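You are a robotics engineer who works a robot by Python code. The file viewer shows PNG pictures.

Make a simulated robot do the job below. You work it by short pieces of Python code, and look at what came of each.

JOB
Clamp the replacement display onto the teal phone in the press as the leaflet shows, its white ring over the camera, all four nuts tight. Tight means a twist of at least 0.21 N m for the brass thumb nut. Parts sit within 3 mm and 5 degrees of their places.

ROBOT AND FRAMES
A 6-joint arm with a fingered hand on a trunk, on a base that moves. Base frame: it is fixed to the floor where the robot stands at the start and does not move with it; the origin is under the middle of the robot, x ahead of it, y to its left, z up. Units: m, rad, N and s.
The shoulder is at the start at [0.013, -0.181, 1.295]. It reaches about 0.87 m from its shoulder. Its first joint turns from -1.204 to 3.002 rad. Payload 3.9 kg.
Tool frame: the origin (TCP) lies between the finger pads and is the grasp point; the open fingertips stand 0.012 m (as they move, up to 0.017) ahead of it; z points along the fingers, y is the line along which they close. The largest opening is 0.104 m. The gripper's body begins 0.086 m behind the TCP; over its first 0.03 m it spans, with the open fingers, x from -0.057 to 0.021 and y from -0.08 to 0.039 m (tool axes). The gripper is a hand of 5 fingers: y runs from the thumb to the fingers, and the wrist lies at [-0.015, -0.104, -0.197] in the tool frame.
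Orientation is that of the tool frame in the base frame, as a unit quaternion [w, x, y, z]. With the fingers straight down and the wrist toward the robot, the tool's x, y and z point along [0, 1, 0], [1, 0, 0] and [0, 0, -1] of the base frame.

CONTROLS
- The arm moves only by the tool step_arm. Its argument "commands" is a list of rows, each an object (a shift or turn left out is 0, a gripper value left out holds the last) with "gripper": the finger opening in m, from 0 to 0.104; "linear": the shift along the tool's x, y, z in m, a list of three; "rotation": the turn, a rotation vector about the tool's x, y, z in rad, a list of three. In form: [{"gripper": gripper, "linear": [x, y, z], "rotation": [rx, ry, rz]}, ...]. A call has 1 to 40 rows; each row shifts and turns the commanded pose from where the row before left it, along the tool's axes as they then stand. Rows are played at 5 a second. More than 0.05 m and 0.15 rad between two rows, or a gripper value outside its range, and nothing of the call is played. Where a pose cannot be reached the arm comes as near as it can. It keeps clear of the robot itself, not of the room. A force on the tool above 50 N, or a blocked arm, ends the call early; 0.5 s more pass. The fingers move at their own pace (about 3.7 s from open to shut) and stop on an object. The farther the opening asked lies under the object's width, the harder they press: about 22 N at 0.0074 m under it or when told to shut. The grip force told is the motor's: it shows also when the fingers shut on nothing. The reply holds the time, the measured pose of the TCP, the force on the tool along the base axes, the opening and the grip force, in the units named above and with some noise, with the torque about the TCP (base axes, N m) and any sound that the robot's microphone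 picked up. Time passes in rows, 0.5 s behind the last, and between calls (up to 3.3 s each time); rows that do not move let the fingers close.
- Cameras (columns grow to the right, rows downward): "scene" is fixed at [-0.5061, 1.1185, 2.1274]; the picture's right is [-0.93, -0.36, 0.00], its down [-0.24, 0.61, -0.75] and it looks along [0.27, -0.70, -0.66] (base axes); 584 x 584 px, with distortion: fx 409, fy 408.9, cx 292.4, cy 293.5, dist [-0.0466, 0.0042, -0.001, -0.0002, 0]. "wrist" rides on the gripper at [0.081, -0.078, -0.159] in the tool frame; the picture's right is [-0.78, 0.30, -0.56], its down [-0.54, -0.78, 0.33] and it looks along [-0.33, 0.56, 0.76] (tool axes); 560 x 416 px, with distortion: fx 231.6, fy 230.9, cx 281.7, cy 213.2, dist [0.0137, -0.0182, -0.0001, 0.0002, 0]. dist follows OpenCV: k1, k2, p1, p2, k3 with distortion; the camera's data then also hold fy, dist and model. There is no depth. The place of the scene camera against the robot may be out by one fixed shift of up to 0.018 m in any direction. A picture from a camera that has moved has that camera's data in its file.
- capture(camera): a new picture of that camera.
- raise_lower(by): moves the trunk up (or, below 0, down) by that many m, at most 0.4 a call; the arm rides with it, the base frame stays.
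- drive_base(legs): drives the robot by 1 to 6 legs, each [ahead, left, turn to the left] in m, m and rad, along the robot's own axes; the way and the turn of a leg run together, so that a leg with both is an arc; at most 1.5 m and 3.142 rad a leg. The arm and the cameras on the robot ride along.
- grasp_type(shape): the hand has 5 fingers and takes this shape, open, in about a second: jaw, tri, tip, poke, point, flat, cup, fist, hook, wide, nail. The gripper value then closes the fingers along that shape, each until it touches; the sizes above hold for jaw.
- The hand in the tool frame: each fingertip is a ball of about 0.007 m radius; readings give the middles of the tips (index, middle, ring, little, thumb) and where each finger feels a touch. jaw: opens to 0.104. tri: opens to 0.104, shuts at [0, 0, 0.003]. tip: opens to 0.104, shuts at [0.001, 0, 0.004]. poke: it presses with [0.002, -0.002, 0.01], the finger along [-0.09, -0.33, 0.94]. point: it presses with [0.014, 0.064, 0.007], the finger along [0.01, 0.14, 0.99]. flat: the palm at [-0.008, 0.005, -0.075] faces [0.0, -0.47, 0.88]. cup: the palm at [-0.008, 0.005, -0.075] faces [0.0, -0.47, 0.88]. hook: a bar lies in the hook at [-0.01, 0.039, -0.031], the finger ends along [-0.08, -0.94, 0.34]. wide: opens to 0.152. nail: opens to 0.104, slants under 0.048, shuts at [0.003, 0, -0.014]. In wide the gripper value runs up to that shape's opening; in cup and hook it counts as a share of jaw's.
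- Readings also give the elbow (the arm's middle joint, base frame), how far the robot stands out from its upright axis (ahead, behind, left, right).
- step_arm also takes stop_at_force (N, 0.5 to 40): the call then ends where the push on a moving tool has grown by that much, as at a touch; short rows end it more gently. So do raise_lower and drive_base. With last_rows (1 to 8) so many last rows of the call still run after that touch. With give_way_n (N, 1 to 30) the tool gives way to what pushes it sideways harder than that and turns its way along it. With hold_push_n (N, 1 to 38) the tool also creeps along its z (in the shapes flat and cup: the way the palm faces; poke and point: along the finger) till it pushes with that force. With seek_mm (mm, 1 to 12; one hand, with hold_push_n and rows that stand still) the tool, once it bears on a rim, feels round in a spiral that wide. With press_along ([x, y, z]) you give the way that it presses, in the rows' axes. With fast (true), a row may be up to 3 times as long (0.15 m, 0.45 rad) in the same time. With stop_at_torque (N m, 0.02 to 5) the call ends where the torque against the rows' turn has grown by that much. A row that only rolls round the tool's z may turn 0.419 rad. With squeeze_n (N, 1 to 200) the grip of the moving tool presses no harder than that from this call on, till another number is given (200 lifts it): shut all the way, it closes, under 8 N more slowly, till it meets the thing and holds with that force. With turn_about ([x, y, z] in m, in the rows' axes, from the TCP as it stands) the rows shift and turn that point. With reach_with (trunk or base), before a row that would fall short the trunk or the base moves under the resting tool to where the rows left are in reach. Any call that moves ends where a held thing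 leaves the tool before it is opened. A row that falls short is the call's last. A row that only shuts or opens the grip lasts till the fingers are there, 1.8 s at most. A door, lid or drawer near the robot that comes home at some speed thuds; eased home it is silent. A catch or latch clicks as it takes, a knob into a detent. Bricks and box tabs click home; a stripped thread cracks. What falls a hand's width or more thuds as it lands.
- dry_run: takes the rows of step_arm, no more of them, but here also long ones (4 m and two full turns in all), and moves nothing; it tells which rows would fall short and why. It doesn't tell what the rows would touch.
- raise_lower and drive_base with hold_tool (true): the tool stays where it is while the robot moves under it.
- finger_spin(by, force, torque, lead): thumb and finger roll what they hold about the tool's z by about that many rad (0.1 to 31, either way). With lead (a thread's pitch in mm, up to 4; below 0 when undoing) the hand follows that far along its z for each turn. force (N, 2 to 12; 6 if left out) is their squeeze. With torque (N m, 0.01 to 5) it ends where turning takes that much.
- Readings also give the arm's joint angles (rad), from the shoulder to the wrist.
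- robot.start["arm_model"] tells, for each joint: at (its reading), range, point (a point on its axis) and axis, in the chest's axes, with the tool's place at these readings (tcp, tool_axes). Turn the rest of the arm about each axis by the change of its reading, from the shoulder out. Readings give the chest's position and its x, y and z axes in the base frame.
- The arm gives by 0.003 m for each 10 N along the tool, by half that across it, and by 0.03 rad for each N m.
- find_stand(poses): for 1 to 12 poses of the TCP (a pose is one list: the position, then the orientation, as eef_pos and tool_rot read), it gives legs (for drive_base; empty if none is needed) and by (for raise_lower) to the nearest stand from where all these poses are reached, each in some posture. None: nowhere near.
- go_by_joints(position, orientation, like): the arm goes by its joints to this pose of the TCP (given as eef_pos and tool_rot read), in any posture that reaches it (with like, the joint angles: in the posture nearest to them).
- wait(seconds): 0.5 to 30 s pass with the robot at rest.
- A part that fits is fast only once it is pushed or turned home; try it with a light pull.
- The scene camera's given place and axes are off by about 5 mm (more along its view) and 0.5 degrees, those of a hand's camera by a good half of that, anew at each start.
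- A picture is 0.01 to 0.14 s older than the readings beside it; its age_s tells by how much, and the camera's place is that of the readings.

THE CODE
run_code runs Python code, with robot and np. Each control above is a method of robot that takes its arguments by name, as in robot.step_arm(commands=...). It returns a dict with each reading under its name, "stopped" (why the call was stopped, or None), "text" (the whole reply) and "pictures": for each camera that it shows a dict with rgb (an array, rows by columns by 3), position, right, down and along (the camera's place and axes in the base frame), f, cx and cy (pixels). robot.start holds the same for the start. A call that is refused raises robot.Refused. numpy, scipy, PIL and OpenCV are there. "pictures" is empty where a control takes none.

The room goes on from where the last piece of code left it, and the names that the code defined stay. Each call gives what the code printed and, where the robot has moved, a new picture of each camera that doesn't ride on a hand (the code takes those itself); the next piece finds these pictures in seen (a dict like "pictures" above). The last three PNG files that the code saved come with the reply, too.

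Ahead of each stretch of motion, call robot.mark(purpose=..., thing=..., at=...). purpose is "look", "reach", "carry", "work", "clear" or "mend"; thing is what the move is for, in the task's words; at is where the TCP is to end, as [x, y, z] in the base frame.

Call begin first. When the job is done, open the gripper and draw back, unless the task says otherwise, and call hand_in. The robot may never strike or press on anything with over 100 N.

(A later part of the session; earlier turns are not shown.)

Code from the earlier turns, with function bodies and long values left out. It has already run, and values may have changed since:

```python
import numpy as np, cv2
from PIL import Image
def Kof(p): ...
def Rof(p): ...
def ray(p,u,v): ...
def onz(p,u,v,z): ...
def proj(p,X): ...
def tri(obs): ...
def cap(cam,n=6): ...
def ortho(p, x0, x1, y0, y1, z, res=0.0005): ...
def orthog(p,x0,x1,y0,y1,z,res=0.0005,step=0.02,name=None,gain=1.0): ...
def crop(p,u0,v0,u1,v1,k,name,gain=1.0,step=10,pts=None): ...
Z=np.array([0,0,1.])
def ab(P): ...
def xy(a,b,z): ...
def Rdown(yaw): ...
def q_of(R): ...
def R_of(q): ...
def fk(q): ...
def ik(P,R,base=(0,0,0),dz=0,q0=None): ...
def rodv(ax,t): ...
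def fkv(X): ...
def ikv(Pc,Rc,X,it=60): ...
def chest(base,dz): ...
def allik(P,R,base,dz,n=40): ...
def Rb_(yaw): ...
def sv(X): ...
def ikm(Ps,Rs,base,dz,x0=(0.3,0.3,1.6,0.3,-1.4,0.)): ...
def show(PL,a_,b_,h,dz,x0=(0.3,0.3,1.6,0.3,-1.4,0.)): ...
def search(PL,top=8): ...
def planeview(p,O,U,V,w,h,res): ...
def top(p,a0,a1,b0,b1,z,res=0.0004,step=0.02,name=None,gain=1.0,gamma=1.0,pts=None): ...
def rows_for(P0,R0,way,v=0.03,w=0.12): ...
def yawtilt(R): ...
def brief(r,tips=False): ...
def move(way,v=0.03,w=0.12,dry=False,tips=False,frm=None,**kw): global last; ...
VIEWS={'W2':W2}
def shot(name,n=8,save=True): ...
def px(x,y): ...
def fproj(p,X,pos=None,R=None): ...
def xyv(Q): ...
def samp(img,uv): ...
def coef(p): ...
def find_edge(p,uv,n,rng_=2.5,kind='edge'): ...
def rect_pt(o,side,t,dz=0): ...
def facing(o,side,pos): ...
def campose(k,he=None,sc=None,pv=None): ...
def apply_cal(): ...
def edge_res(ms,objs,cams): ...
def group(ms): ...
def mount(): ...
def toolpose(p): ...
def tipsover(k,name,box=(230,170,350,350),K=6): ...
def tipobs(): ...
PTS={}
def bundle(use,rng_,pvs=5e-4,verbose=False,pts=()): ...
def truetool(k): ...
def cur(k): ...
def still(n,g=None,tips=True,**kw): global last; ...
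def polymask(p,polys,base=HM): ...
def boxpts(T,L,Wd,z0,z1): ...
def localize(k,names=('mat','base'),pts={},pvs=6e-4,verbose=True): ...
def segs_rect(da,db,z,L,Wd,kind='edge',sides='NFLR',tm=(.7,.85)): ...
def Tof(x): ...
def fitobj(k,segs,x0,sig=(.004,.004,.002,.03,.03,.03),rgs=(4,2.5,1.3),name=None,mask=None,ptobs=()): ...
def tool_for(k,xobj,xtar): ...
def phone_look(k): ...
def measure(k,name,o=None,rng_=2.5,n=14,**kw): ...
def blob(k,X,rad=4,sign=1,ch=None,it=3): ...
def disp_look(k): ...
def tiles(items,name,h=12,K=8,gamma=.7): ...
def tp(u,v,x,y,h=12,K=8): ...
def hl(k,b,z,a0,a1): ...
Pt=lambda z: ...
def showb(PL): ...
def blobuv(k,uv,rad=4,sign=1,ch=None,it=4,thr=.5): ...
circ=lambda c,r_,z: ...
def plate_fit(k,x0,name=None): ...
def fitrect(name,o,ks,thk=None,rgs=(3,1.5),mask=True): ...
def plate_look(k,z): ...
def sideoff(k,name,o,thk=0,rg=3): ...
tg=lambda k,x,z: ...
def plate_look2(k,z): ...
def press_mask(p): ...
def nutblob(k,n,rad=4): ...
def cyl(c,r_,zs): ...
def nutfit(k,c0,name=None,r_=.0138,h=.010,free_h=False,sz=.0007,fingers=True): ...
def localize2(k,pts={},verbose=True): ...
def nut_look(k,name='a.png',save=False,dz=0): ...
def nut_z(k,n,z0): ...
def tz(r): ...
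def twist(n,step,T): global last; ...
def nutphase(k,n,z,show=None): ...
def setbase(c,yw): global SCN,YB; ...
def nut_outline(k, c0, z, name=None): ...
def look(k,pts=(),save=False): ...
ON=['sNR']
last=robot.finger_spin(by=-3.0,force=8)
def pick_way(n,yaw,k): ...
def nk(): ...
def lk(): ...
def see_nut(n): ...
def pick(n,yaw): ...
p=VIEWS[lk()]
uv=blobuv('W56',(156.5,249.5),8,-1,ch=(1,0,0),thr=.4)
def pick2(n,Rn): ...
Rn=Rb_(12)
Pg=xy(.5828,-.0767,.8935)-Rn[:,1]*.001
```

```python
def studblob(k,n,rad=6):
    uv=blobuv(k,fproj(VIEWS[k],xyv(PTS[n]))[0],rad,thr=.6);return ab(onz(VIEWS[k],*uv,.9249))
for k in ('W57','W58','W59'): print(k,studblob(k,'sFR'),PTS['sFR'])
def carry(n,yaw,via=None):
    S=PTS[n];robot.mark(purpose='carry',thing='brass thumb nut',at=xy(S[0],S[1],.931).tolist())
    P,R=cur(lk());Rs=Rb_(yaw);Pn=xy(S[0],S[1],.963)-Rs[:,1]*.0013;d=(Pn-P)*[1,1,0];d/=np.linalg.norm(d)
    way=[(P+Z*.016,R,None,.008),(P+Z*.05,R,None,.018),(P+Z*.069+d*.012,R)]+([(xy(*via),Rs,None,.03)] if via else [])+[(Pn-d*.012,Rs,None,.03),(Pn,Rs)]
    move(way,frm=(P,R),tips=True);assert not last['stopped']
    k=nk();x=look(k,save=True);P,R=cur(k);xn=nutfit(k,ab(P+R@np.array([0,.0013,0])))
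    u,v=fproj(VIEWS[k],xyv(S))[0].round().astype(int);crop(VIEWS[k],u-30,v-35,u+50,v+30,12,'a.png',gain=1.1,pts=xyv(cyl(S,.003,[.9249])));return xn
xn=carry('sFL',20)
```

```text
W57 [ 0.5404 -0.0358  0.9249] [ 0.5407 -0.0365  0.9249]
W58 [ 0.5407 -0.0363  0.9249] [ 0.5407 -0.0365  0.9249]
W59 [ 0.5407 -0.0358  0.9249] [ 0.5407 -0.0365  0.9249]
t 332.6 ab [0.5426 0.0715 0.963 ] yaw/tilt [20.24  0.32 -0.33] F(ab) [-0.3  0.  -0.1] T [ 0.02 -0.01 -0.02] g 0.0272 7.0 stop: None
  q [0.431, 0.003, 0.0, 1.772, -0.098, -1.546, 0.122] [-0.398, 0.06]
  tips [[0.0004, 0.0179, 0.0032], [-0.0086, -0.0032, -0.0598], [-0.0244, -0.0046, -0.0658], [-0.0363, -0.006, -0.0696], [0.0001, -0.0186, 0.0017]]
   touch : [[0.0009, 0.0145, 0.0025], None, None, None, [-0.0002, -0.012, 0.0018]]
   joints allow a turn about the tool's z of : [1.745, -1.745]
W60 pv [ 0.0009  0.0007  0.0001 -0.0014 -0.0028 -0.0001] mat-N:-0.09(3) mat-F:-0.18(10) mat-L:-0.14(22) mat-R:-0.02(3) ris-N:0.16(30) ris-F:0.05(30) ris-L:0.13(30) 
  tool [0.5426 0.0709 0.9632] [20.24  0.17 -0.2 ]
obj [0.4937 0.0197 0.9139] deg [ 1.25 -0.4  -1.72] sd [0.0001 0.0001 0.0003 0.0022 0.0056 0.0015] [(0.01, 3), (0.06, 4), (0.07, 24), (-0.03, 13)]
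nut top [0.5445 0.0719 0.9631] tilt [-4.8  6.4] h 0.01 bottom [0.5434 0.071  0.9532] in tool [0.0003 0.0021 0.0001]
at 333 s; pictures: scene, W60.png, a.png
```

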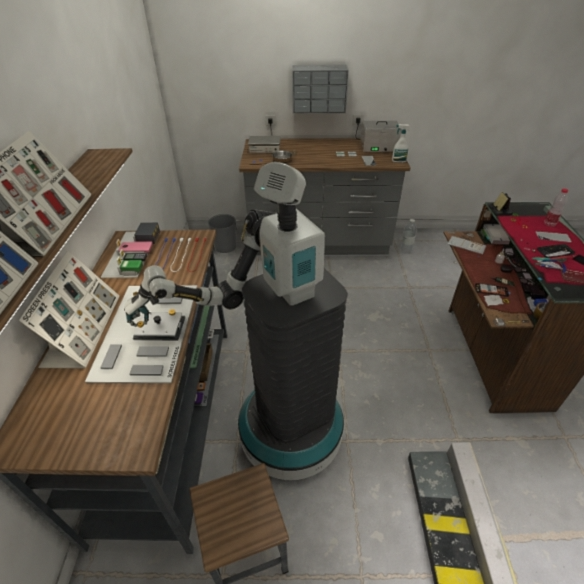

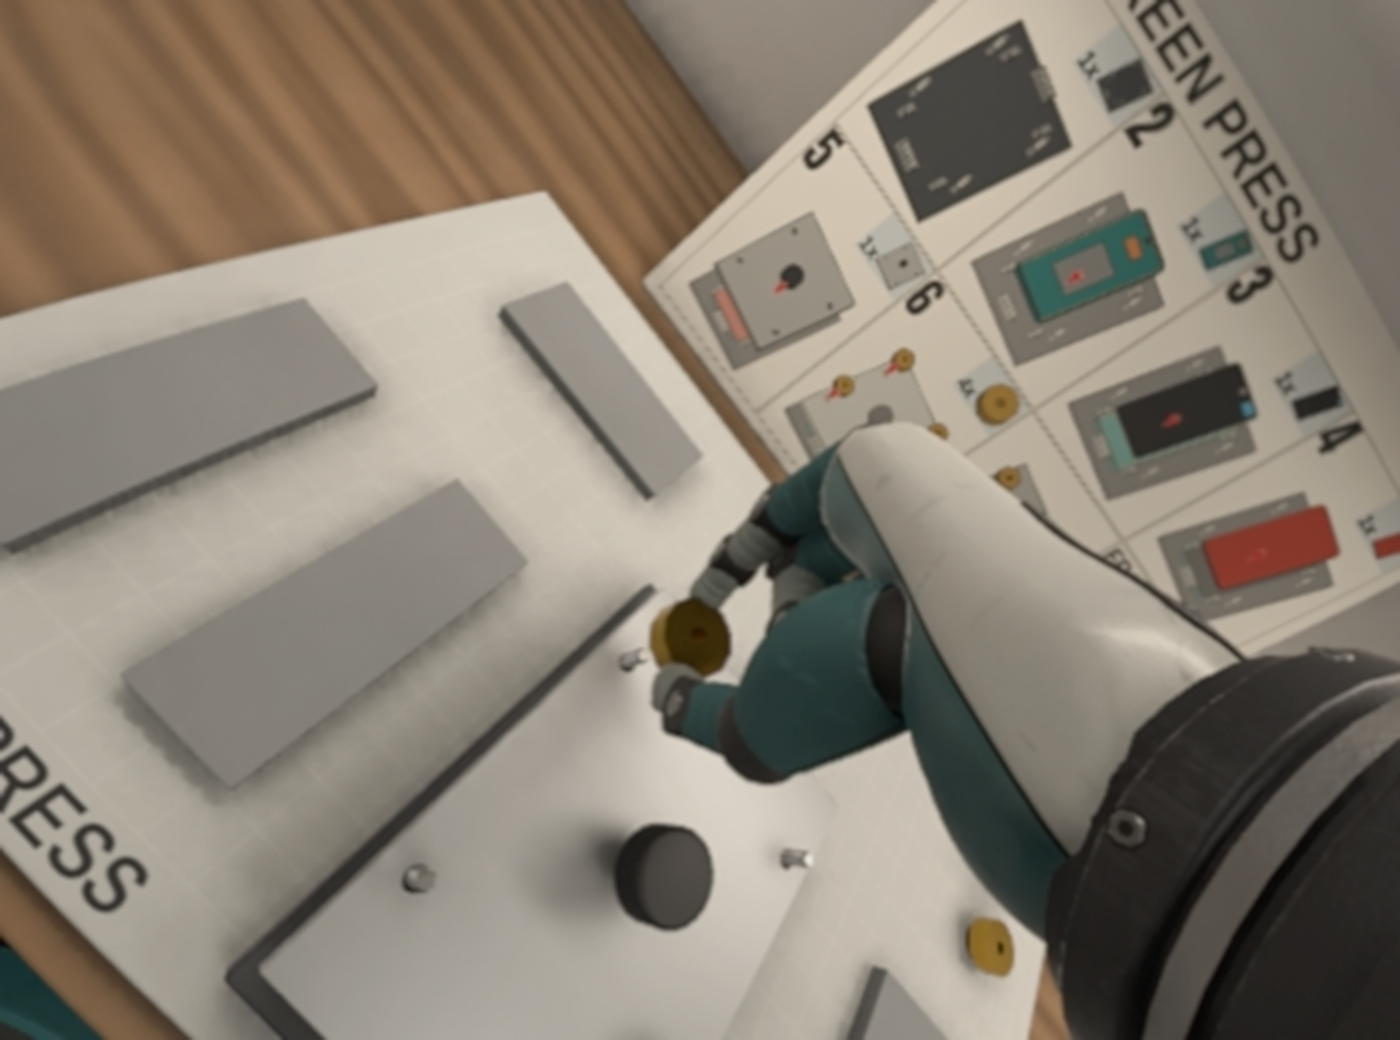

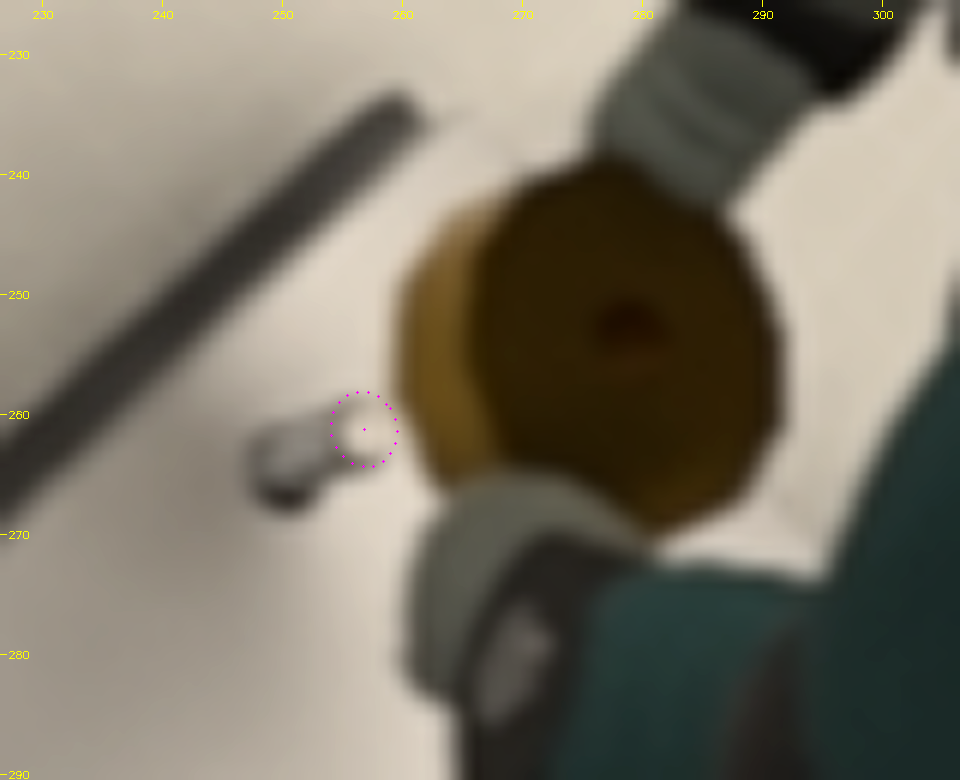

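```python
def held_nut(k):
    P,R=cur(k);c0=ab(P+R@np.array([0,.001,0]));c=nut_outline(k,c0,c0[2]);t=R.T@(xy(c[0],c[1],c0[2])-P);print('held nut',c,'in tool',t);assert np.abs(t-[0,.001,0]).max()<.002;return P,R,c
def place(n):
    S=PTS[n];P,R,c=held_nut(lk());move([(xy(*(ab(P)[:2]+S[:2]-c[:2]),.9445),R)],v=.007,frm=(P,R))
    k=nk();look(k);P,R,c=held_nut(k);q=ab(P)[:2]+S[:2]-c[:2];print('trim',S[:2]-c[:2])
    move([(xy(*q,.9435),R,None,.003),(xy(*q,.928),R)],v=.0012,frm=(P,R),stop_at_force=3,tips=True)
    k=nk();look(k);crop(VIEWS[k],235,215,320,295,9,'a.png',gain=1.3);P,R,c=held_nut(k);print('off',c[:2]-S[:2])
place('sFL')
```

```text
held nut [0.5438 0.0708 0.0133] in tool [-0.0004  0.0012  0.    ]
t 333.7 ab [0.5445 0.07   0.9436] yaw/tilt [20.24  0.48 -0.17] F(ab) [ 0.6  0.9 -0.5] T [-0.01 -0.03  0.03] g 0.0272 6.7 stop: None
  q [0.405, 0.007, 0.0, 1.742, -0.093, -1.492, 0.127] [-0.398, 0.06]
   touch : [[0.001, 0.0146, 0.003], None, None, None, [-0.0002, -0.0124, 0.0026]]
   joints allow a turn about the tool's z of : [1.745, -1.745]
W61 pv [ 0.0002  0.0008  0.0012  0.0009 -0.0024 -0.0012] mat-N:-0.01(3) mat-F:-0.15(10) mat-L:-0.19(22) ris-N:0.10(30) ris-F:-0.05(30) ris-L:0.15(30) 
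  tool [0.5438 0.0703 0.9451] [20.4   0.19 -0.11]
obj [0.4934 0.0195 0.9123] deg [ 0.15 -0.46 -1.65] sd [0.0001 0.0001 0.0004 0.0027 0.0056 0.0012] [(-0.0, 2), (-0.03, 6), (0.0, 24), (0.05, 12)]
held nut [0.5451 0.07   0.0133] in tool [-0.0007  0.0011  0.    ]
trim [-0.0008  0.0015]
t 337.1 ab [0.5428 0.072  0.9309] yaw/tilt [20.34  0.4  -0.25] F(ab) [ 0.  -1.8  0.3] T [-0.02 -0.01  0.02] g 0.0274 6.7 stop: stopped in row 14: the force on the tool changed by as much as was asked; the commanded pose now lies on the row's line, as far along as the tool got
  q [0.386, 0.0, 0.0, 1.719, -0.101, -1.45, 0.131] [-0.398, 0.06]
  tips [[0.0004, 0.0179, 0.0032], [-0.0086, -0.0032, -0.0598], [-0.0244, -0.0046, -0.0658], [-0.0363, -0.006, -0.0696], [0.0001, -0.0186, 0.0017]]
   touch : [[-0.0008, 0.0137, 0.0029], None, None, None, [-0.0007, -0.0122, 0.0024]]
   joints allow a turn about the tool's z of : [1.92, -1.92]
   stopped in row 14 : the force on the tool changed by as much as was asked; the commanded pose now lies on the row's line, as far along as the tool got
W62 pv [ 0.0006  0.001   0.0004 -0.     -0.002  -0.0003] mat-F:-0.11(10) mat-L:-0.14(22) ris-N:0.04(30) ris-F:-0.02(30) ris-L:0.15(30) 
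  tool [0.5426 0.0721 0.9308] [20.47  0.25 -0.16]
obj [0.4912 0.0215 0.9173] deg [ 2.94 -0.54 -1.53] sd [0.0007 0.0002 0.0005 0.0042 0.0077 0.0024] [None, (-0.04, 5), (-0.02, 23), (0.02, 11)]
held nut [0.5443 0.0711 0.0134] in tool [-0.0015  0.0013  0.    ]
off [ 0.0001 -0.0004]
at 337 s; pictures: scene, a.png
```

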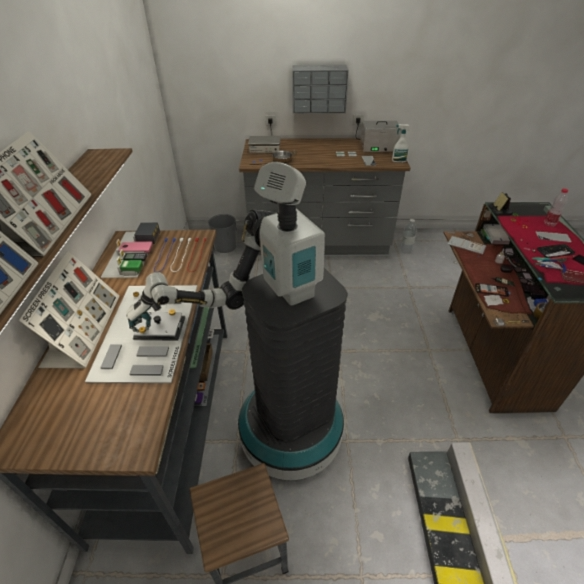

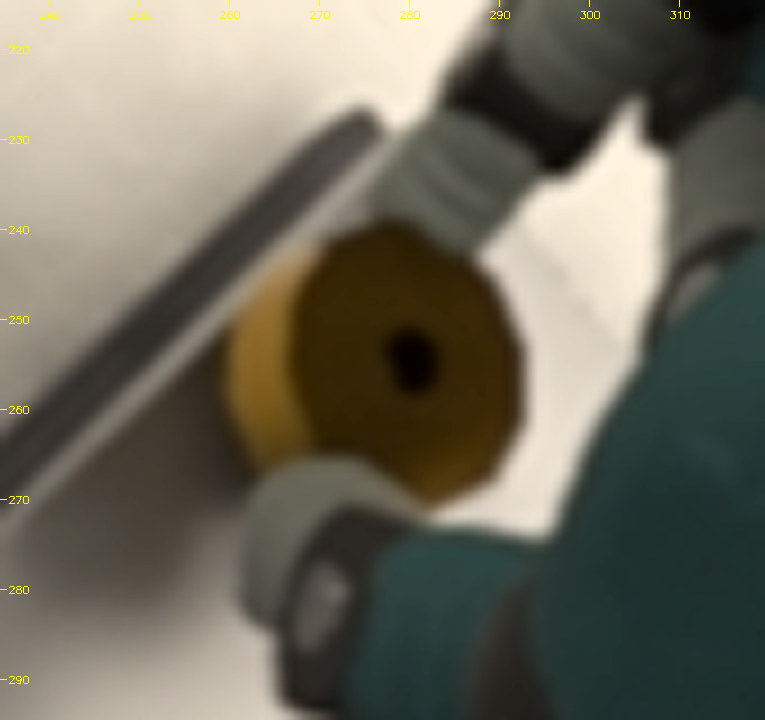

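```python
ON.append('sFL')
def spin(n,by,force=6,lead=1.0,**kw):
    global last
    S=PTS[n];robot.mark(purpose='work',thing='brass thumb nut',at=xy(S[0],S[1],.927).tolist())
    last=robot.finger_spin(by=by,force=force,**({'lead':lead} if lead else {}),**kw);brief(last,True)
    k=nk();look(k,save=True);nutz(k,n)
def nutz(k,n):
    S=PTS[n];c0=nut_outline(k,S,.926);c1=nut_outline(k,S,.930);d=c1[:2]-c0[:2];t=(S[:2]-c0[:2])@d/(d@d);z=.926+.004*t
    print(n,'top z %.4f'%z,'miss',(c0[:2]+t*d-S[:2]).round(4));
    try: nutphase(k,n,z)
    except Exception as e: print(e)
    return z
spin('sFL',20)
for k in ('W54','W55'): nutz(k,'sNR')
```

```text
t 396.4 ab [0.5424 0.0719 0.9272] yaw/tilt [19.83  0.32 -0.17] F(ab) [-1.3 -0.8  0.2] T [ 0.01  0.04 -0.02] g 0.0343 0.1 stop: it turns too hard, or the strokes slip, at about 0.13 N m
  q [0.38, 0.0, 0.0, 1.714, -0.105, -1.442, 0.138] [-0.398, 0.06]
  tips [[0.0076, 0.0221, 0.004], [-0.0094, -0.0029, -0.0507], [-0.0248, -0.0063, -0.0593], [-0.0369, -0.0074, -0.0639], [-0.0077, -0.0221, 0.0019]]
   fingers rolled : 19.844
   strokes : 30
W63 pv [ 0.0013  0.0003 -0.0007  0.0008 -0.0019 -0.0006] mat-F:-0.14(11) mat-L:-0.15(22) ris-N:-0.00(30) ris-F:0.05(30) ris-L:0.10(30) 
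  tool [0.5425 0.072  0.9275] [19.97  0.23 -0.02]
obj [0.4928 0.02   0.912 ] deg [ 0.23 -0.54 -1.57] sd [0.0007 0.0002 0.0005 0.0041 0.0076 0.0024] [None, (-0.02, 9), (-0.02, 19), (-0.0, 12)]
sFL top z 0.9270 miss [-0.0002 -0.0003]
W63 vertex at 17.8 deg (mod 30), amp 0.15 mm, rms 0.06, n 95
sNR top z 0.9267 miss [0.0003 0.0005]
W54 vertex at 7.5 deg (mod 30), amp 0.13 mm, rms 0.11, n 141
sNR top z 0.9271 miss [0.0002 0.0005]
W55 vertex at 2.2 deg (mod 30), amp 0.14 mm, rms 0.10, n 95
at 396 s; pictures: scene, W63.png
```

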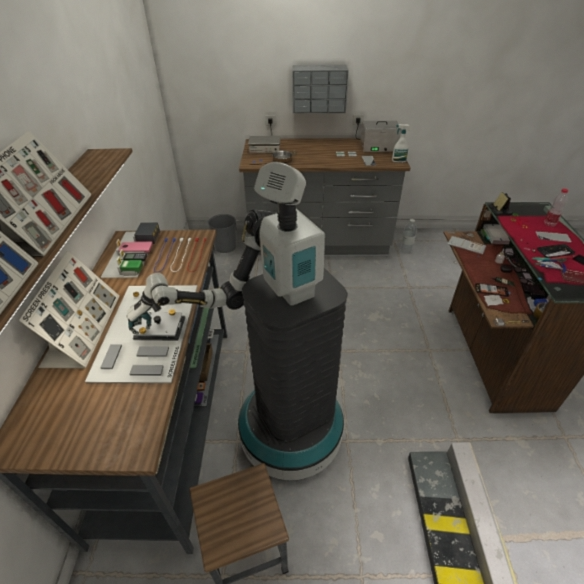

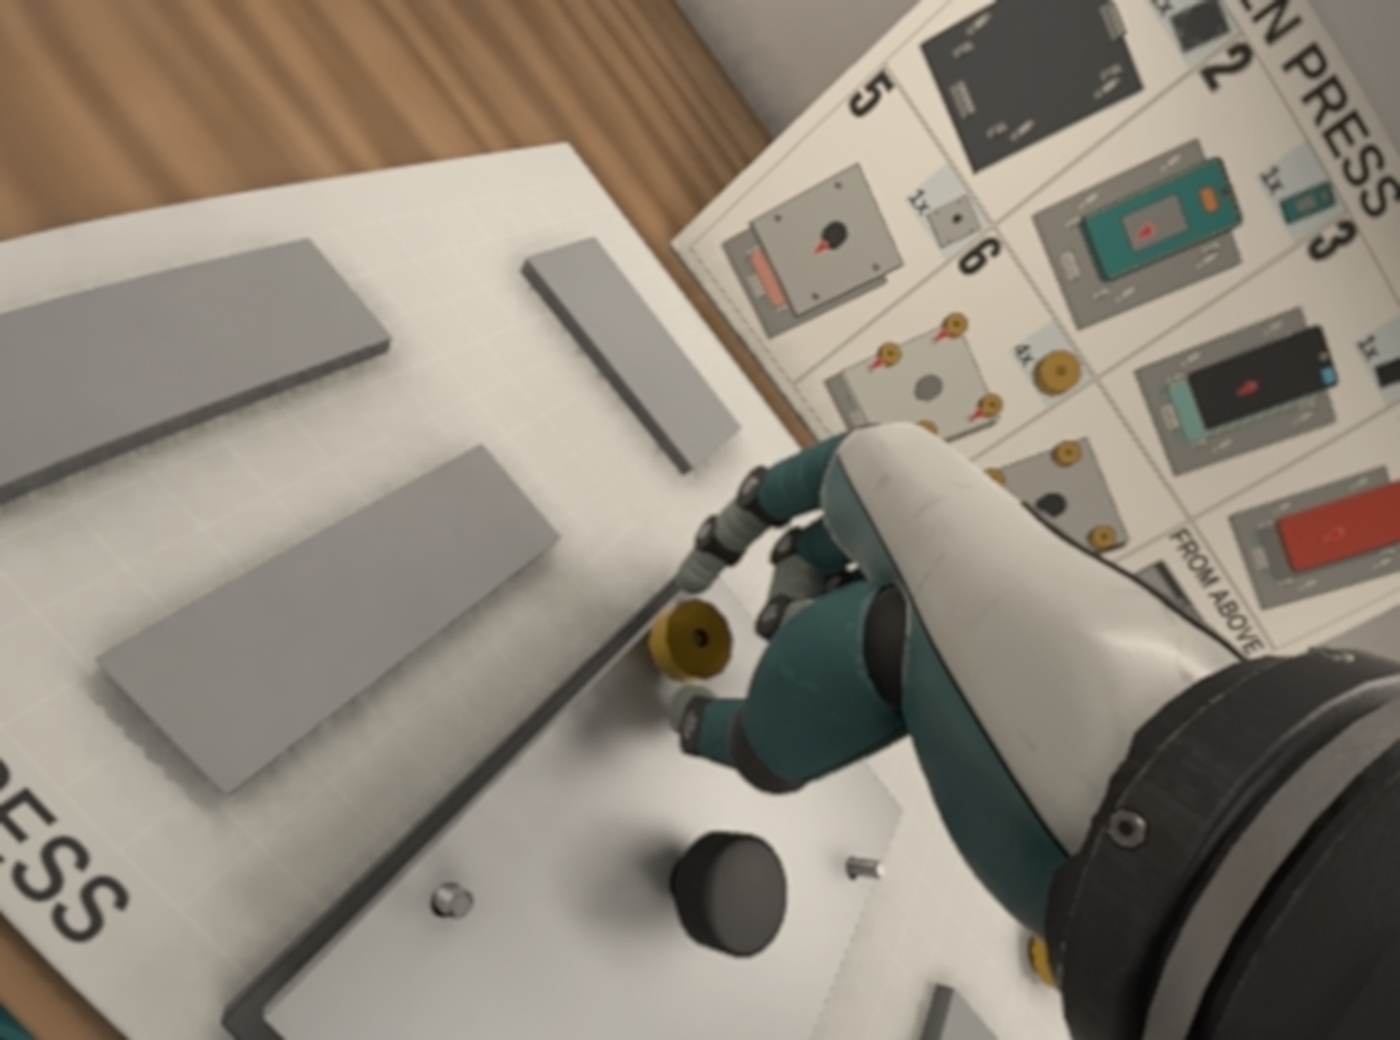

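```python
def scene_nut(n):
    VIEWS['Sx']=cap('scene',4);apply_cal();X=PTS[n]-[0,0,.005];uv=blobuv('Sx',fproj(VIEWS['Sx'],xyv(X))[0],5,1,ch=(1,0,-1));c=ab(onz(VIEWS['Sx'],*uv,X[2]));print('scene',n,c,PTS[n]);return np.linalg.norm(c[:2]-X[:2])<.004
def pick_way(n,yaw,k):
    P,R=cur(k);c=PTS[n];Rn=Rb_(yaw);Pg=xy(c[0],c[1],.8935)-Rn[:,1]*.001
    return [(P+Z*.004,R,.042),(xy(*ab(P)[:2],.956),R,None,.016),(Pg+Z*.058+(P-Pg)*[.1,.1,0],Rn,None,.035),(Pg+Z*.022,Rn,.039,.018)],Pg,Rn
def pick(n,yaw):
    way,Pg,Rn=pick_way(n,yaw,lk());robot.mark(purpose='reach',thing='brass thumb nut',at=Pg.tolist())
    move(way,frm=cur(lk()),tips=True);assert not last['stopped']
    pick2(n,Rn)
way,Pg,Rn=pick_way('n1',48,lk());move(way+[(Pg,Rn)],frm=cur(lk()),dry=True)
pick('n1',48)
```

```text
15 every row is in reach
fingertips at the last pose, as now bent (base frame): [[0.642, 0.059, 0.889], [0.648, 0.03, 0.944], [0.662, 0.022, 0.952], [0.673, 0.016, 0.958], [0.641, 0.013, 0.891]]
t 399.7 ab [ 0.6091 -0.2013  0.9136] yaw/tilt [47.88 -0.16 -0.04] F(ab) [0.4 0.6 0. ] T [0.01 0.01 0.  ] g 0.0398 0.0 stop: None
  q [0.195, 0.956, 0.0, 1.461, 1.216, -1.103, -0.469] [-0.398, 0.06]
  tips [[0.002, 0.0261, 0.0044], [-0.0088, -0.0037, -0.0475], [-0.0251, -0.0066, -0.0547], [-0.0363, -0.0087, -0.0615], [0.0005, -0.0283, 0.0031]]
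   joints allow a turn about the tool's z of : [2.967, -0.873]
W64 tool [ 0.6087 -0.2016  0.9151] nut [ 0.6097 -0.2016  0.894 ] expected [ 0.6095 -0.2012  0.894 ]
t 401.0 ab [ 0.6098 -0.2026  0.8937] yaw/tilt [47.77 -0.06 -0.1 ] F(ab) [ 0.9 -0.   1.1] T [ 0.03 -0.   -0.01] g 0.0398 0.0 stop: None
  q [0.209, 0.911, 0.0, 1.407, 1.192, -1.091, -0.518] [-0.398, 0.06]
   joints allow a turn about the tool's z of : [2.967, -0.698]
W65 tool [ 0.6108 -0.2026  0.8935] nut [ 0.6101 -0.202   0.894 ] expected [ 0.6095 -0.2012  0.894 ]
t 402.9 ab [ 0.6095 -0.2031  0.8952] yaw/tilt [47.88  0.    0.  ] F(ab) [0.4 0.1 0.2] T [ 0.   -0.02  0.01] g 0.0228 6.7 stop: None
  q [0.201, 0.918, 0.0, 1.417, 1.197, -1.086, -0.513] [-0.398, 0.06]
  tips [[0.0001, 0.0186, 0.0042], [-0.009, -0.0031, -0.0583], [-0.0244, -0.0059, -0.0641], [-0.0364, -0.0061, -0.0707], [0.0007, -0.0186, 0.0027]]
   mean force : [0.17, 0.15, 0.31]
   touch : [[-0.0001, 0.0129, 0.0037], None, None, None, [0.0014, -0.0139, 0.0028]]
   joints allow a turn about the tool's z of : [2.967, -0.698]
W66 tool [ 0.6093 -0.2024  0.8946] nut [ 0.6097 -0.2027  0.894 ] expected [ 0.6095 -0.2012  0.894 ]
in tool [-0.0005  0.      0.0006]
at 403 s; pictures: scene, a.png
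```

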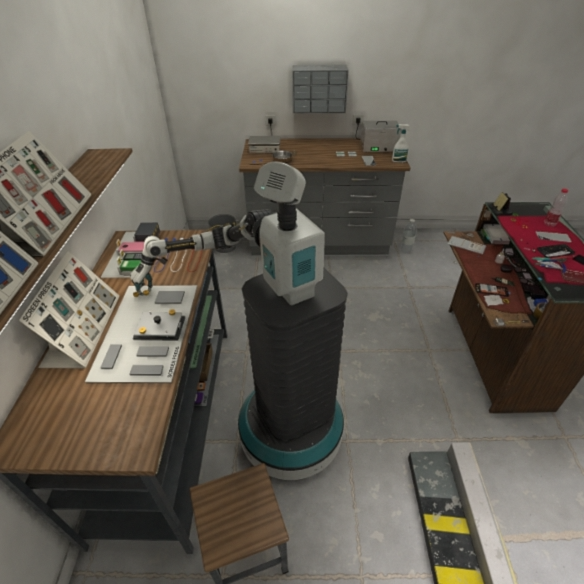

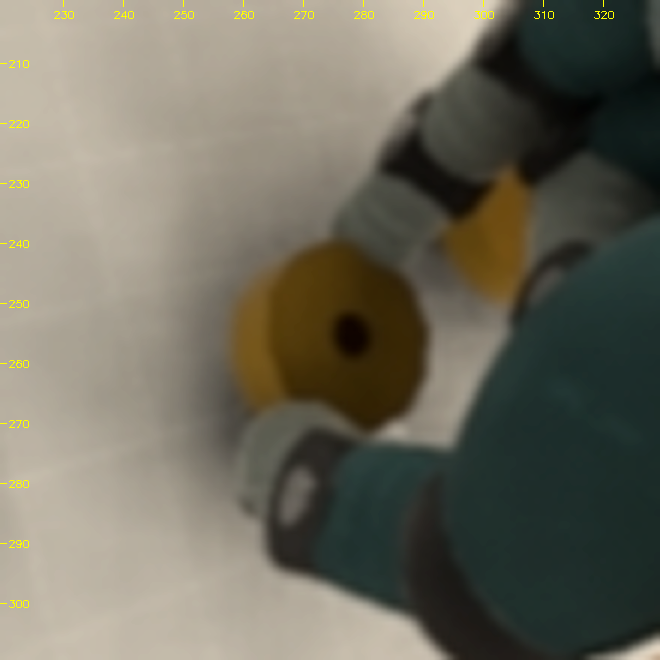

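```python
xn=carry('sNL',50,via=(.495,-.005,.974))
```

```text
t 407.7 ab [0.446  0.0745 0.9609] yaw/tilt [50.2  0.   0. ] F(ab) [-0.4  1.1 -1.7] T [-0.02 -0.03 -0.02] g 0.0208 1.2 stop: None
  q [0.246, 0.037, 0.0, 2.101, 0.253, -1.717, -0.246] [-0.398, 0.06]
  tips [[0.0001, 0.0186, 0.0042], [-0.009, -0.0042, -0.0566], [-0.0246, -0.0054, -0.0629], [-0.0371, -0.0077, -0.0671], [0.0, -0.0201, 0.0027]]
   touch : [[-0.0002, 0.0134, 0.0042], None, None, None, [0.0015, -0.0138, 0.0029]]
   joints allow a turn about the tool's z of : [0.349, -1.047]
W67 pv [ 0.0003  0.0014  0.0007 -0.0013 -0.0017 -0.0009] mat-N:0.06(18) mat-F:-0.06(4) mat-L:-0.05(30) ris-L:0.11(30) 
  tool [0.4472 0.0739 0.9618] [50.3  -0.19 -0.06]
obj [0.4938 0.0184 0.9112] deg [ 0.45 -0.54 -1.6 ] sd [0.0002 0.0001 0.0004 0.0072 0.0022 0.0018] [(-0.0, 23), (0.01, 8), (0.01, 12), (-0.01, 15)]
nut top [0.4454 0.0735 0.9616] tilt [1.1 0.5] h 0.01 bottom [0.4453 0.0737 0.9516] in tool [ 0.0012 -0.0014  0.0002]
at 408 s; pictures: scene, W67.png, a.png
```

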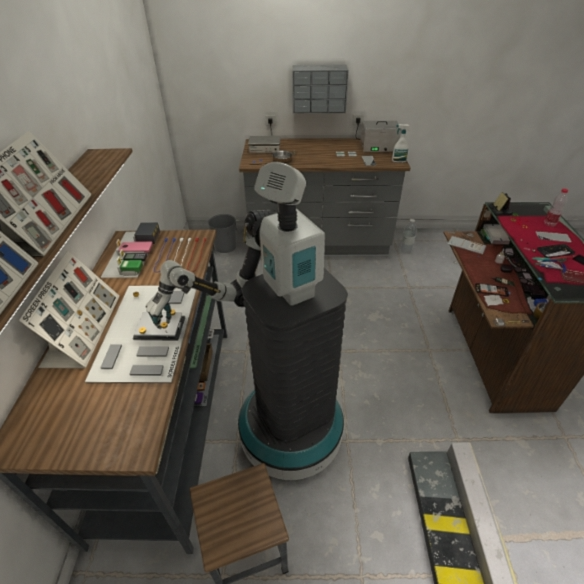

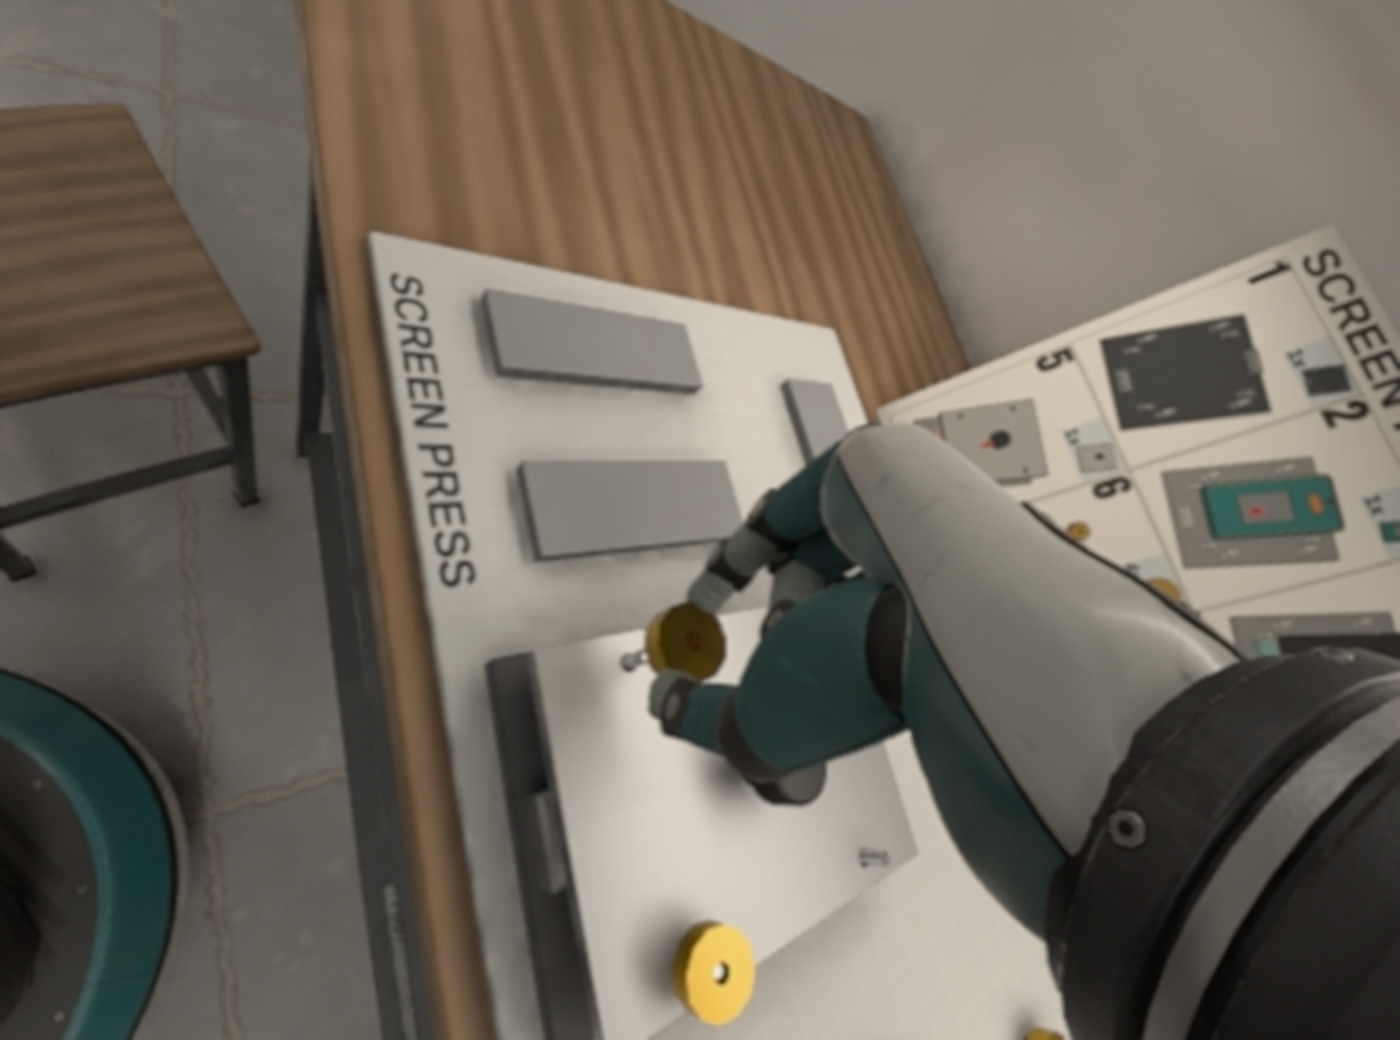

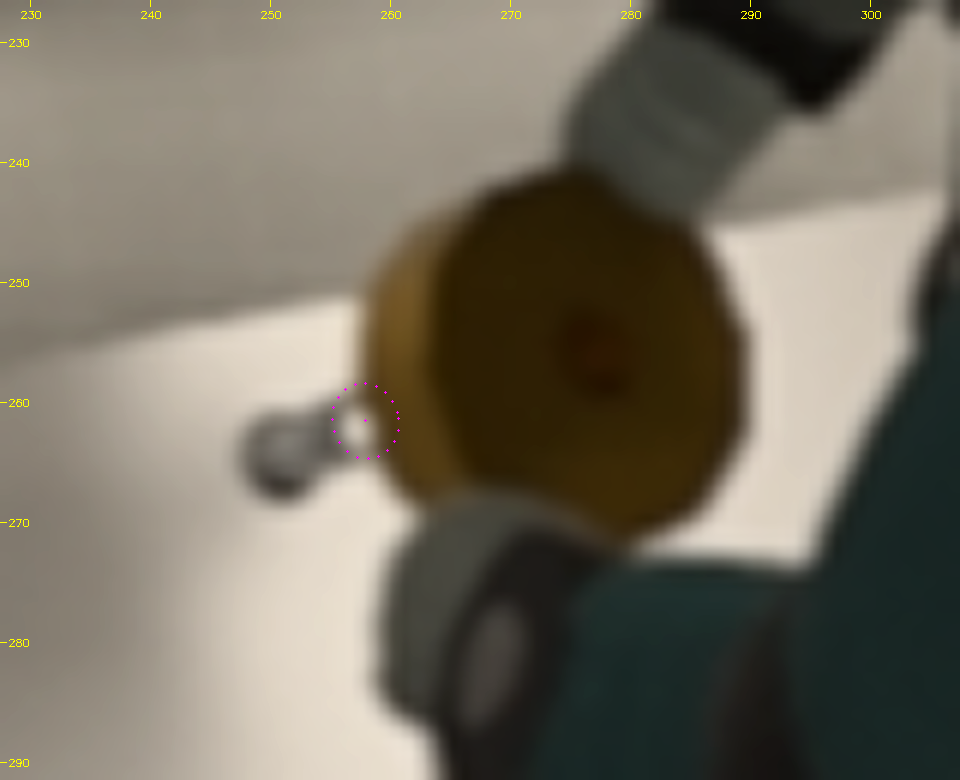

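```python
def held_nut(k,dz=0):
    P,R=cur(k);c0=ab(P+R@np.array([0,.0005,dz]));c=nut_outline(k,c0,c0[2]);t=R.T@(xy(c[0],c[1],c0[2])-P);print('held nut',c,'in tool',t);assert np.abs(t).max()<.003;return P,R,c
S=PTS['sNL'];P,R,c=held_nut(lk(),.0006)
move([(P,R,.012),(xy(*(ab(P)[:2]+S[:2]-c[:2]),.9455),R)],v=.007,frm=(P,R),squeeze_n=7,tips=True)
k=nk();look(k);P,R,c=held_nut(k,.0006);print(S[:2]-c[:2]);crop(VIEWS[k],235,215,320,295,9,'a.png',gain=1.3,pts=xyv(cyl(S,.003,[.912])))
```

```text
held nut [0.4462 0.0735 0.0131] in tool [ 0.0005 -0.0009  0.0006]
t 408.9 ab [0.449  0.0757 0.9457] yaw/tilt [50.2  -0.06 -0.1 ] F(ab) [-0.3  0.3 -0.2] T [-0.   -0.03  0.01] g 0.0218 7.4 stop: None
  q [0.225, 0.035, 0.0, 2.068, 0.251, -1.665, -0.26] [-0.398, 0.06]
  tips [[0.0, 0.0163, 0.004], [-0.0079, -0.0023, -0.0593], [-0.0248, -0.0042, -0.0651], [-0.0373, -0.0056, -0.0698], [0.0, -0.0196, 0.0025]]
   touch : [[-0.0002, 0.0134, 0.0044], None, None, None, [0.0012, -0.0139, 0.0021]]
   joints allow a turn about the tool's z of : [0.349, -1.047]
W68 pv [ 0.0008  0.0009  0.0001  0.0002 -0.0005 -0.0007] mat-N:0.05(16) mat-F:-0.05(4) mat-L:-0.10(30) ris-L:0.15(30) 
  tool [0.4489 0.0756 0.9452] [50.24 -0.16 -0.  ]
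obj [0.4934 0.0188 0.9098] deg [-0.43  0.02 -2.15] sd [0.0003 0.0001 0.0005 0.0086 0.0065 0.0024] [(-0.0, 21), None, (0.02, 10), (0.02, 14)]
held nut [0.4483 0.0756 0.0132] in tool [ 0.0004 -0.0004  0.0006]
[ 0.     -0.0009]
at 409 s; pictures: scene, a.png
```

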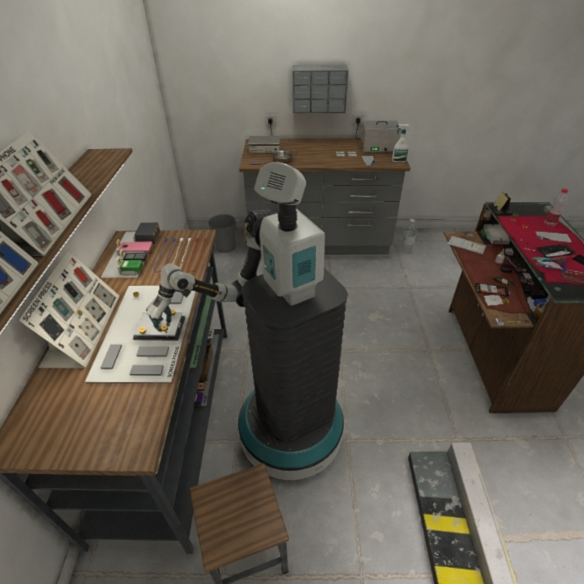

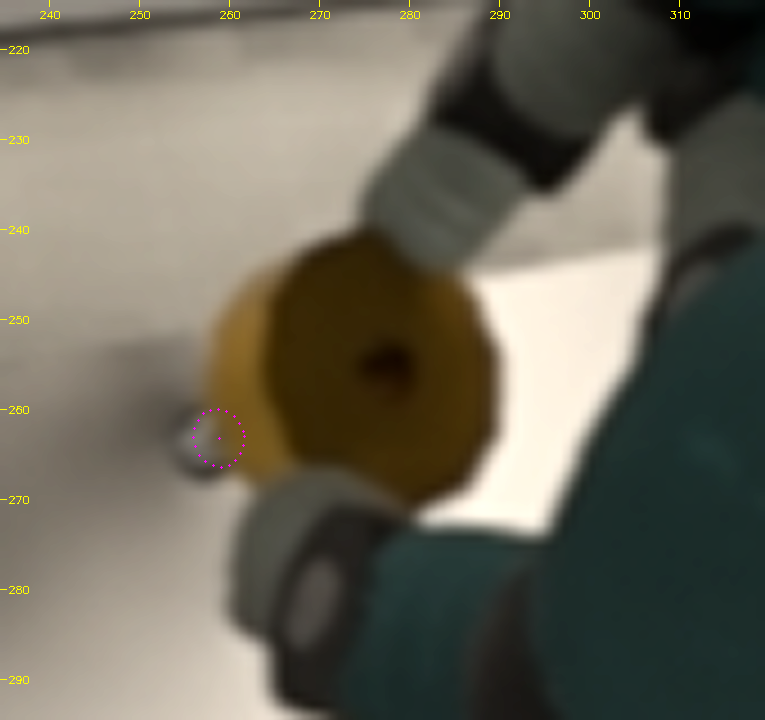

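```python
def slide_on(n,P,R,c,dz=0):
    S=PTS[n];q=ab(P)[:2]+S[:2]-c[:2]
    move([(xy(*q,.9435),R,None,.003),(xy(*q,.928),R)],v=.0012,frm=(P,R),stop_at_force=3,tips=True)
    k=nk();look(k);crop(VIEWS[k],235,215,320,295,9,'a.png',gain=1.3);P,R,c=held_nut(k,dz);print('off',c[:2]-S[:2])
    return ab(P)[2]<.933 and np.linalg.norm(c[:2]-S[:2])<.0012 and last['stopped']
PTS['sNL'][0]-=.0004
if slide_on('sNL',P,R,c,.0006):
    ON.append('sNL');spin('sNL',20)
```

```text
t 412.0 ab [0.4474 0.0744 0.933 ] yaw/tilt [50.2  -0.1   0.06] F(ab) [ 1.1  2.3 -0.3] T [ 0.01 -0.02  0.03] g 0.0209 6.7 stop: stopped in row 13: the force on the tool changed by as much as was asked; the commanded pose now lies on the row's line, as far along as the tool got
  q [0.199, 0.04, 0.0, 2.056, 0.255, -1.627, -0.267] [-0.398, 0.06]
  tips [[0.0012, 0.0173, 0.0036], [-0.0079, -0.0023, -0.0593], [-0.0255, -0.0036, -0.0658], [-0.0373, -0.0056, -0.0698], [0.0, -0.0196, 0.0025]]
   touch : [[0.0009, 0.0131, 0.0044], None, None, None, [0.001, -0.0123, 0.0027]]
   joints allow a turn about the tool's z of : [0.349, -1.222]
   stopped in row 13 : the force on the tool changed by as much as was asked; the commanded pose now lies on the row's line, as far along as the tool got
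W69 pv [-0.      0.0007 -0.0001 -0.0005 -0.0009  0.0001] mat-N:-0.01(14) mat-F:0.00(5) mat-L:-0.01(30) ris-L:0.06(30) 
  tool [0.4477 0.0741 0.9329] [50.31 -0.17  0.1 ]
obj [0.4939 0.0184 0.91  ] deg [ 0.25 -0.61 -1.82] sd [0.0003 0.0001 0.0005 0.0085 0.0068 0.0026] [(-0.04, 20), None, (0.01, 10), (0.02, 12)]
held nut [0.4469 0.0744 0.0131] in tool [ 0.0008 -0.0003  0.0006]
off [-0.001  -0.0003]
t 469.4 ab [0.4475 0.0736 0.9298] yaw/tilt [50.2  0.   0. ] F(ab) [ 0.3 -0.4  0.2] T [0.02 0.   0.02] g 0.0262 0.1 stop: None
  q [0.195, 0.038, 0.0, 2.049, 0.253, -1.616, -0.271] [-0.398, 0.06]
  tips [[0.0095, 0.0205, 0.0042], [-0.0081, -0.0037, -0.0518], [-0.025, -0.0041, -0.0588], [-0.0359, -0.0074, -0.0651], [-0.0071, -0.0209, 0.0033]]
   fingers rolled : 20.036
   strokes : 29
W70 pv [ 0.0005  0.0014 -0.0002 -0.0004  0.     -0.0002] mat-N:0.01(11) mat-F:0.01(5) mat-L:-0.07(30) ris-L:0.17(30) 
  tool [0.4478 0.0738 0.9294] [50.17 -0.13  0.06]
obj [0.4936 0.0186 0.91  ] deg [ 0.13 -0.95 -1.87] sd [0.0003 0.0001 0.0005 0.0079 0.0069 0.0024] [(-0.0, 20), None, (0.01, 8), (-0.01, 12)]
sNL top z 0.9262 miss [ 0. -0.]
W70 vertex at 11.0 deg (mod 30), amp 0.17 mm, rms 0.08, n 79
at 469 s; pictures: scene, a.png, W70.png
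```

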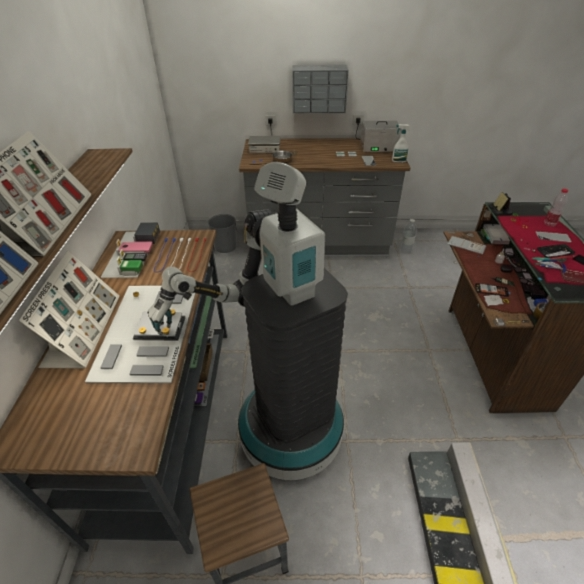

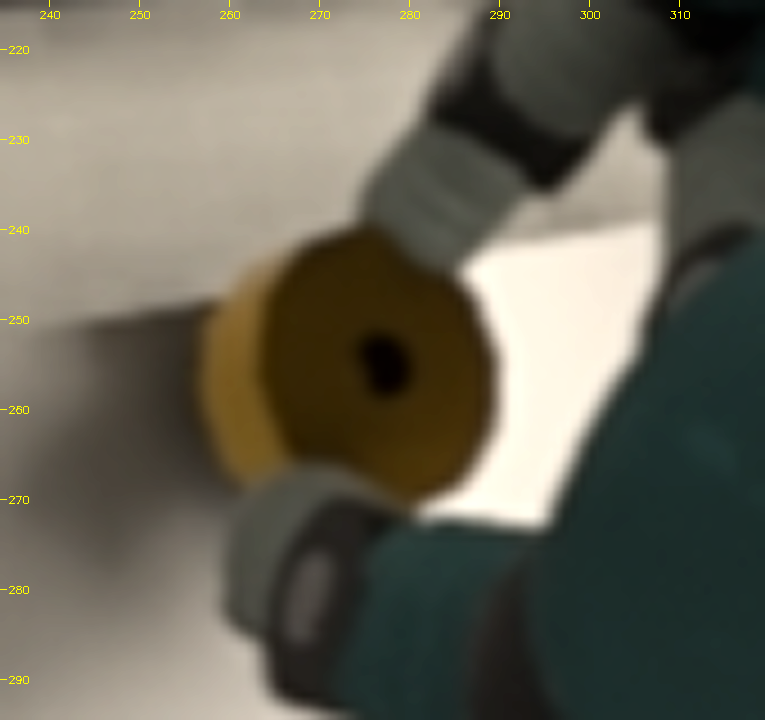

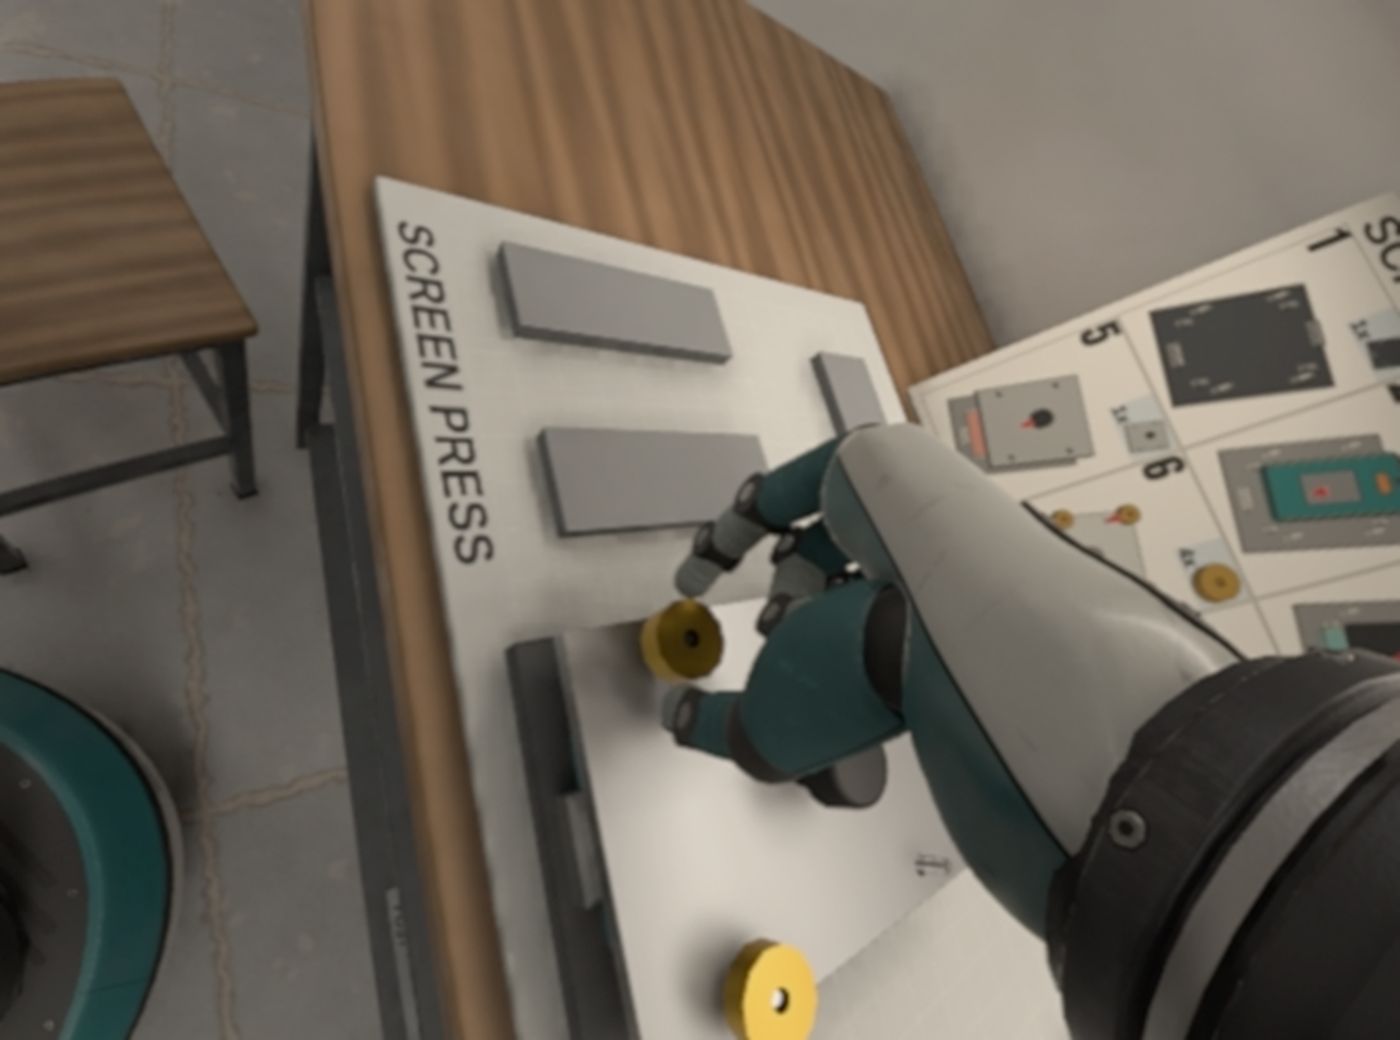

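```python
P,R=cur(lk());S=PTS['sNL']
move([(xy(S[0],S[1],.9262)-R[:,1]*.0005,R,.035)],frm=(P,R),tips=True)
spin('sNL',4)
```

```text
t 470.1 ab [0.4491 0.0736 0.9254] yaw/tilt [50.2  -0.06 -0.1 ] F(ab) [ 0.2  0.  -0.2] T [-0.01 -0.02  0.02] g 0.0311 0.0 stop: None
  q [0.19, 0.037, 0.0, 2.042, 0.25, -1.606, -0.274] [-0.398, 0.06]
  tips [[0.0, 0.0245, 0.004], [-0.0083, -0.0034, -0.0479], [-0.0253, -0.0065, -0.0567], [-0.038, -0.0078, -0.0613], [0.0, -0.0248, 0.0025]]
   joints allow a turn about the tool's z of : [0.349, -1.222]
t 519.1 ab [0.4619 0.0667 0.9233] yaw/tilt [62.89 -1.58 -0.16] F(ab) [-0.8  0.1  0.1] T [ 0.01 -0.03 -0.01] g 0.0368 0.1 stop: it turns too hard, or the strokes slip, at about 0.21 N m
  q [0.243, 0.188, 0.0, 1.969, 0.527, -1.627, -0.387] [-0.398, 0.06]
  tips [[-0.0004, 0.0261, 0.0039], [-0.0083, -0.0037, -0.0474], [-0.0251, -0.0067, -0.0552], [-0.0365, -0.0098, -0.0624], [-0.0001, -0.0253, 0.0032]]
   mean force : [0.59, 0.0, 0.65]
   fingers rolled : 3.124
   strokes : 6
W71 pv [ 0.001   0.0008  0.0005  0.0002  0.     -0.001 ] mat-N:0.04(18) mat-F:-0.00(3) mat-L:-0.05(30) ris-L:0.05(28) 
  tool [0.4624 0.0659 0.9237] [62.88 -1.55 -0.21]
obj [0.493  0.0189 0.9105] deg [-0.19 -0.72 -1.78] sd [0.0001 0.0002 0.0003 0.0084 0.0028 0.0019] [(-0.02, 22), (0.0, 4), (0.0, 6), (-0.0, 14)]
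sNL top z 0.9262 miss [-0.0002  0.0004]
W71 vertex at 16.7 deg (mod 30), amp 0.14 mm, rms 0.14, n 141
at 519 s; pictures: scene, W71.png
```

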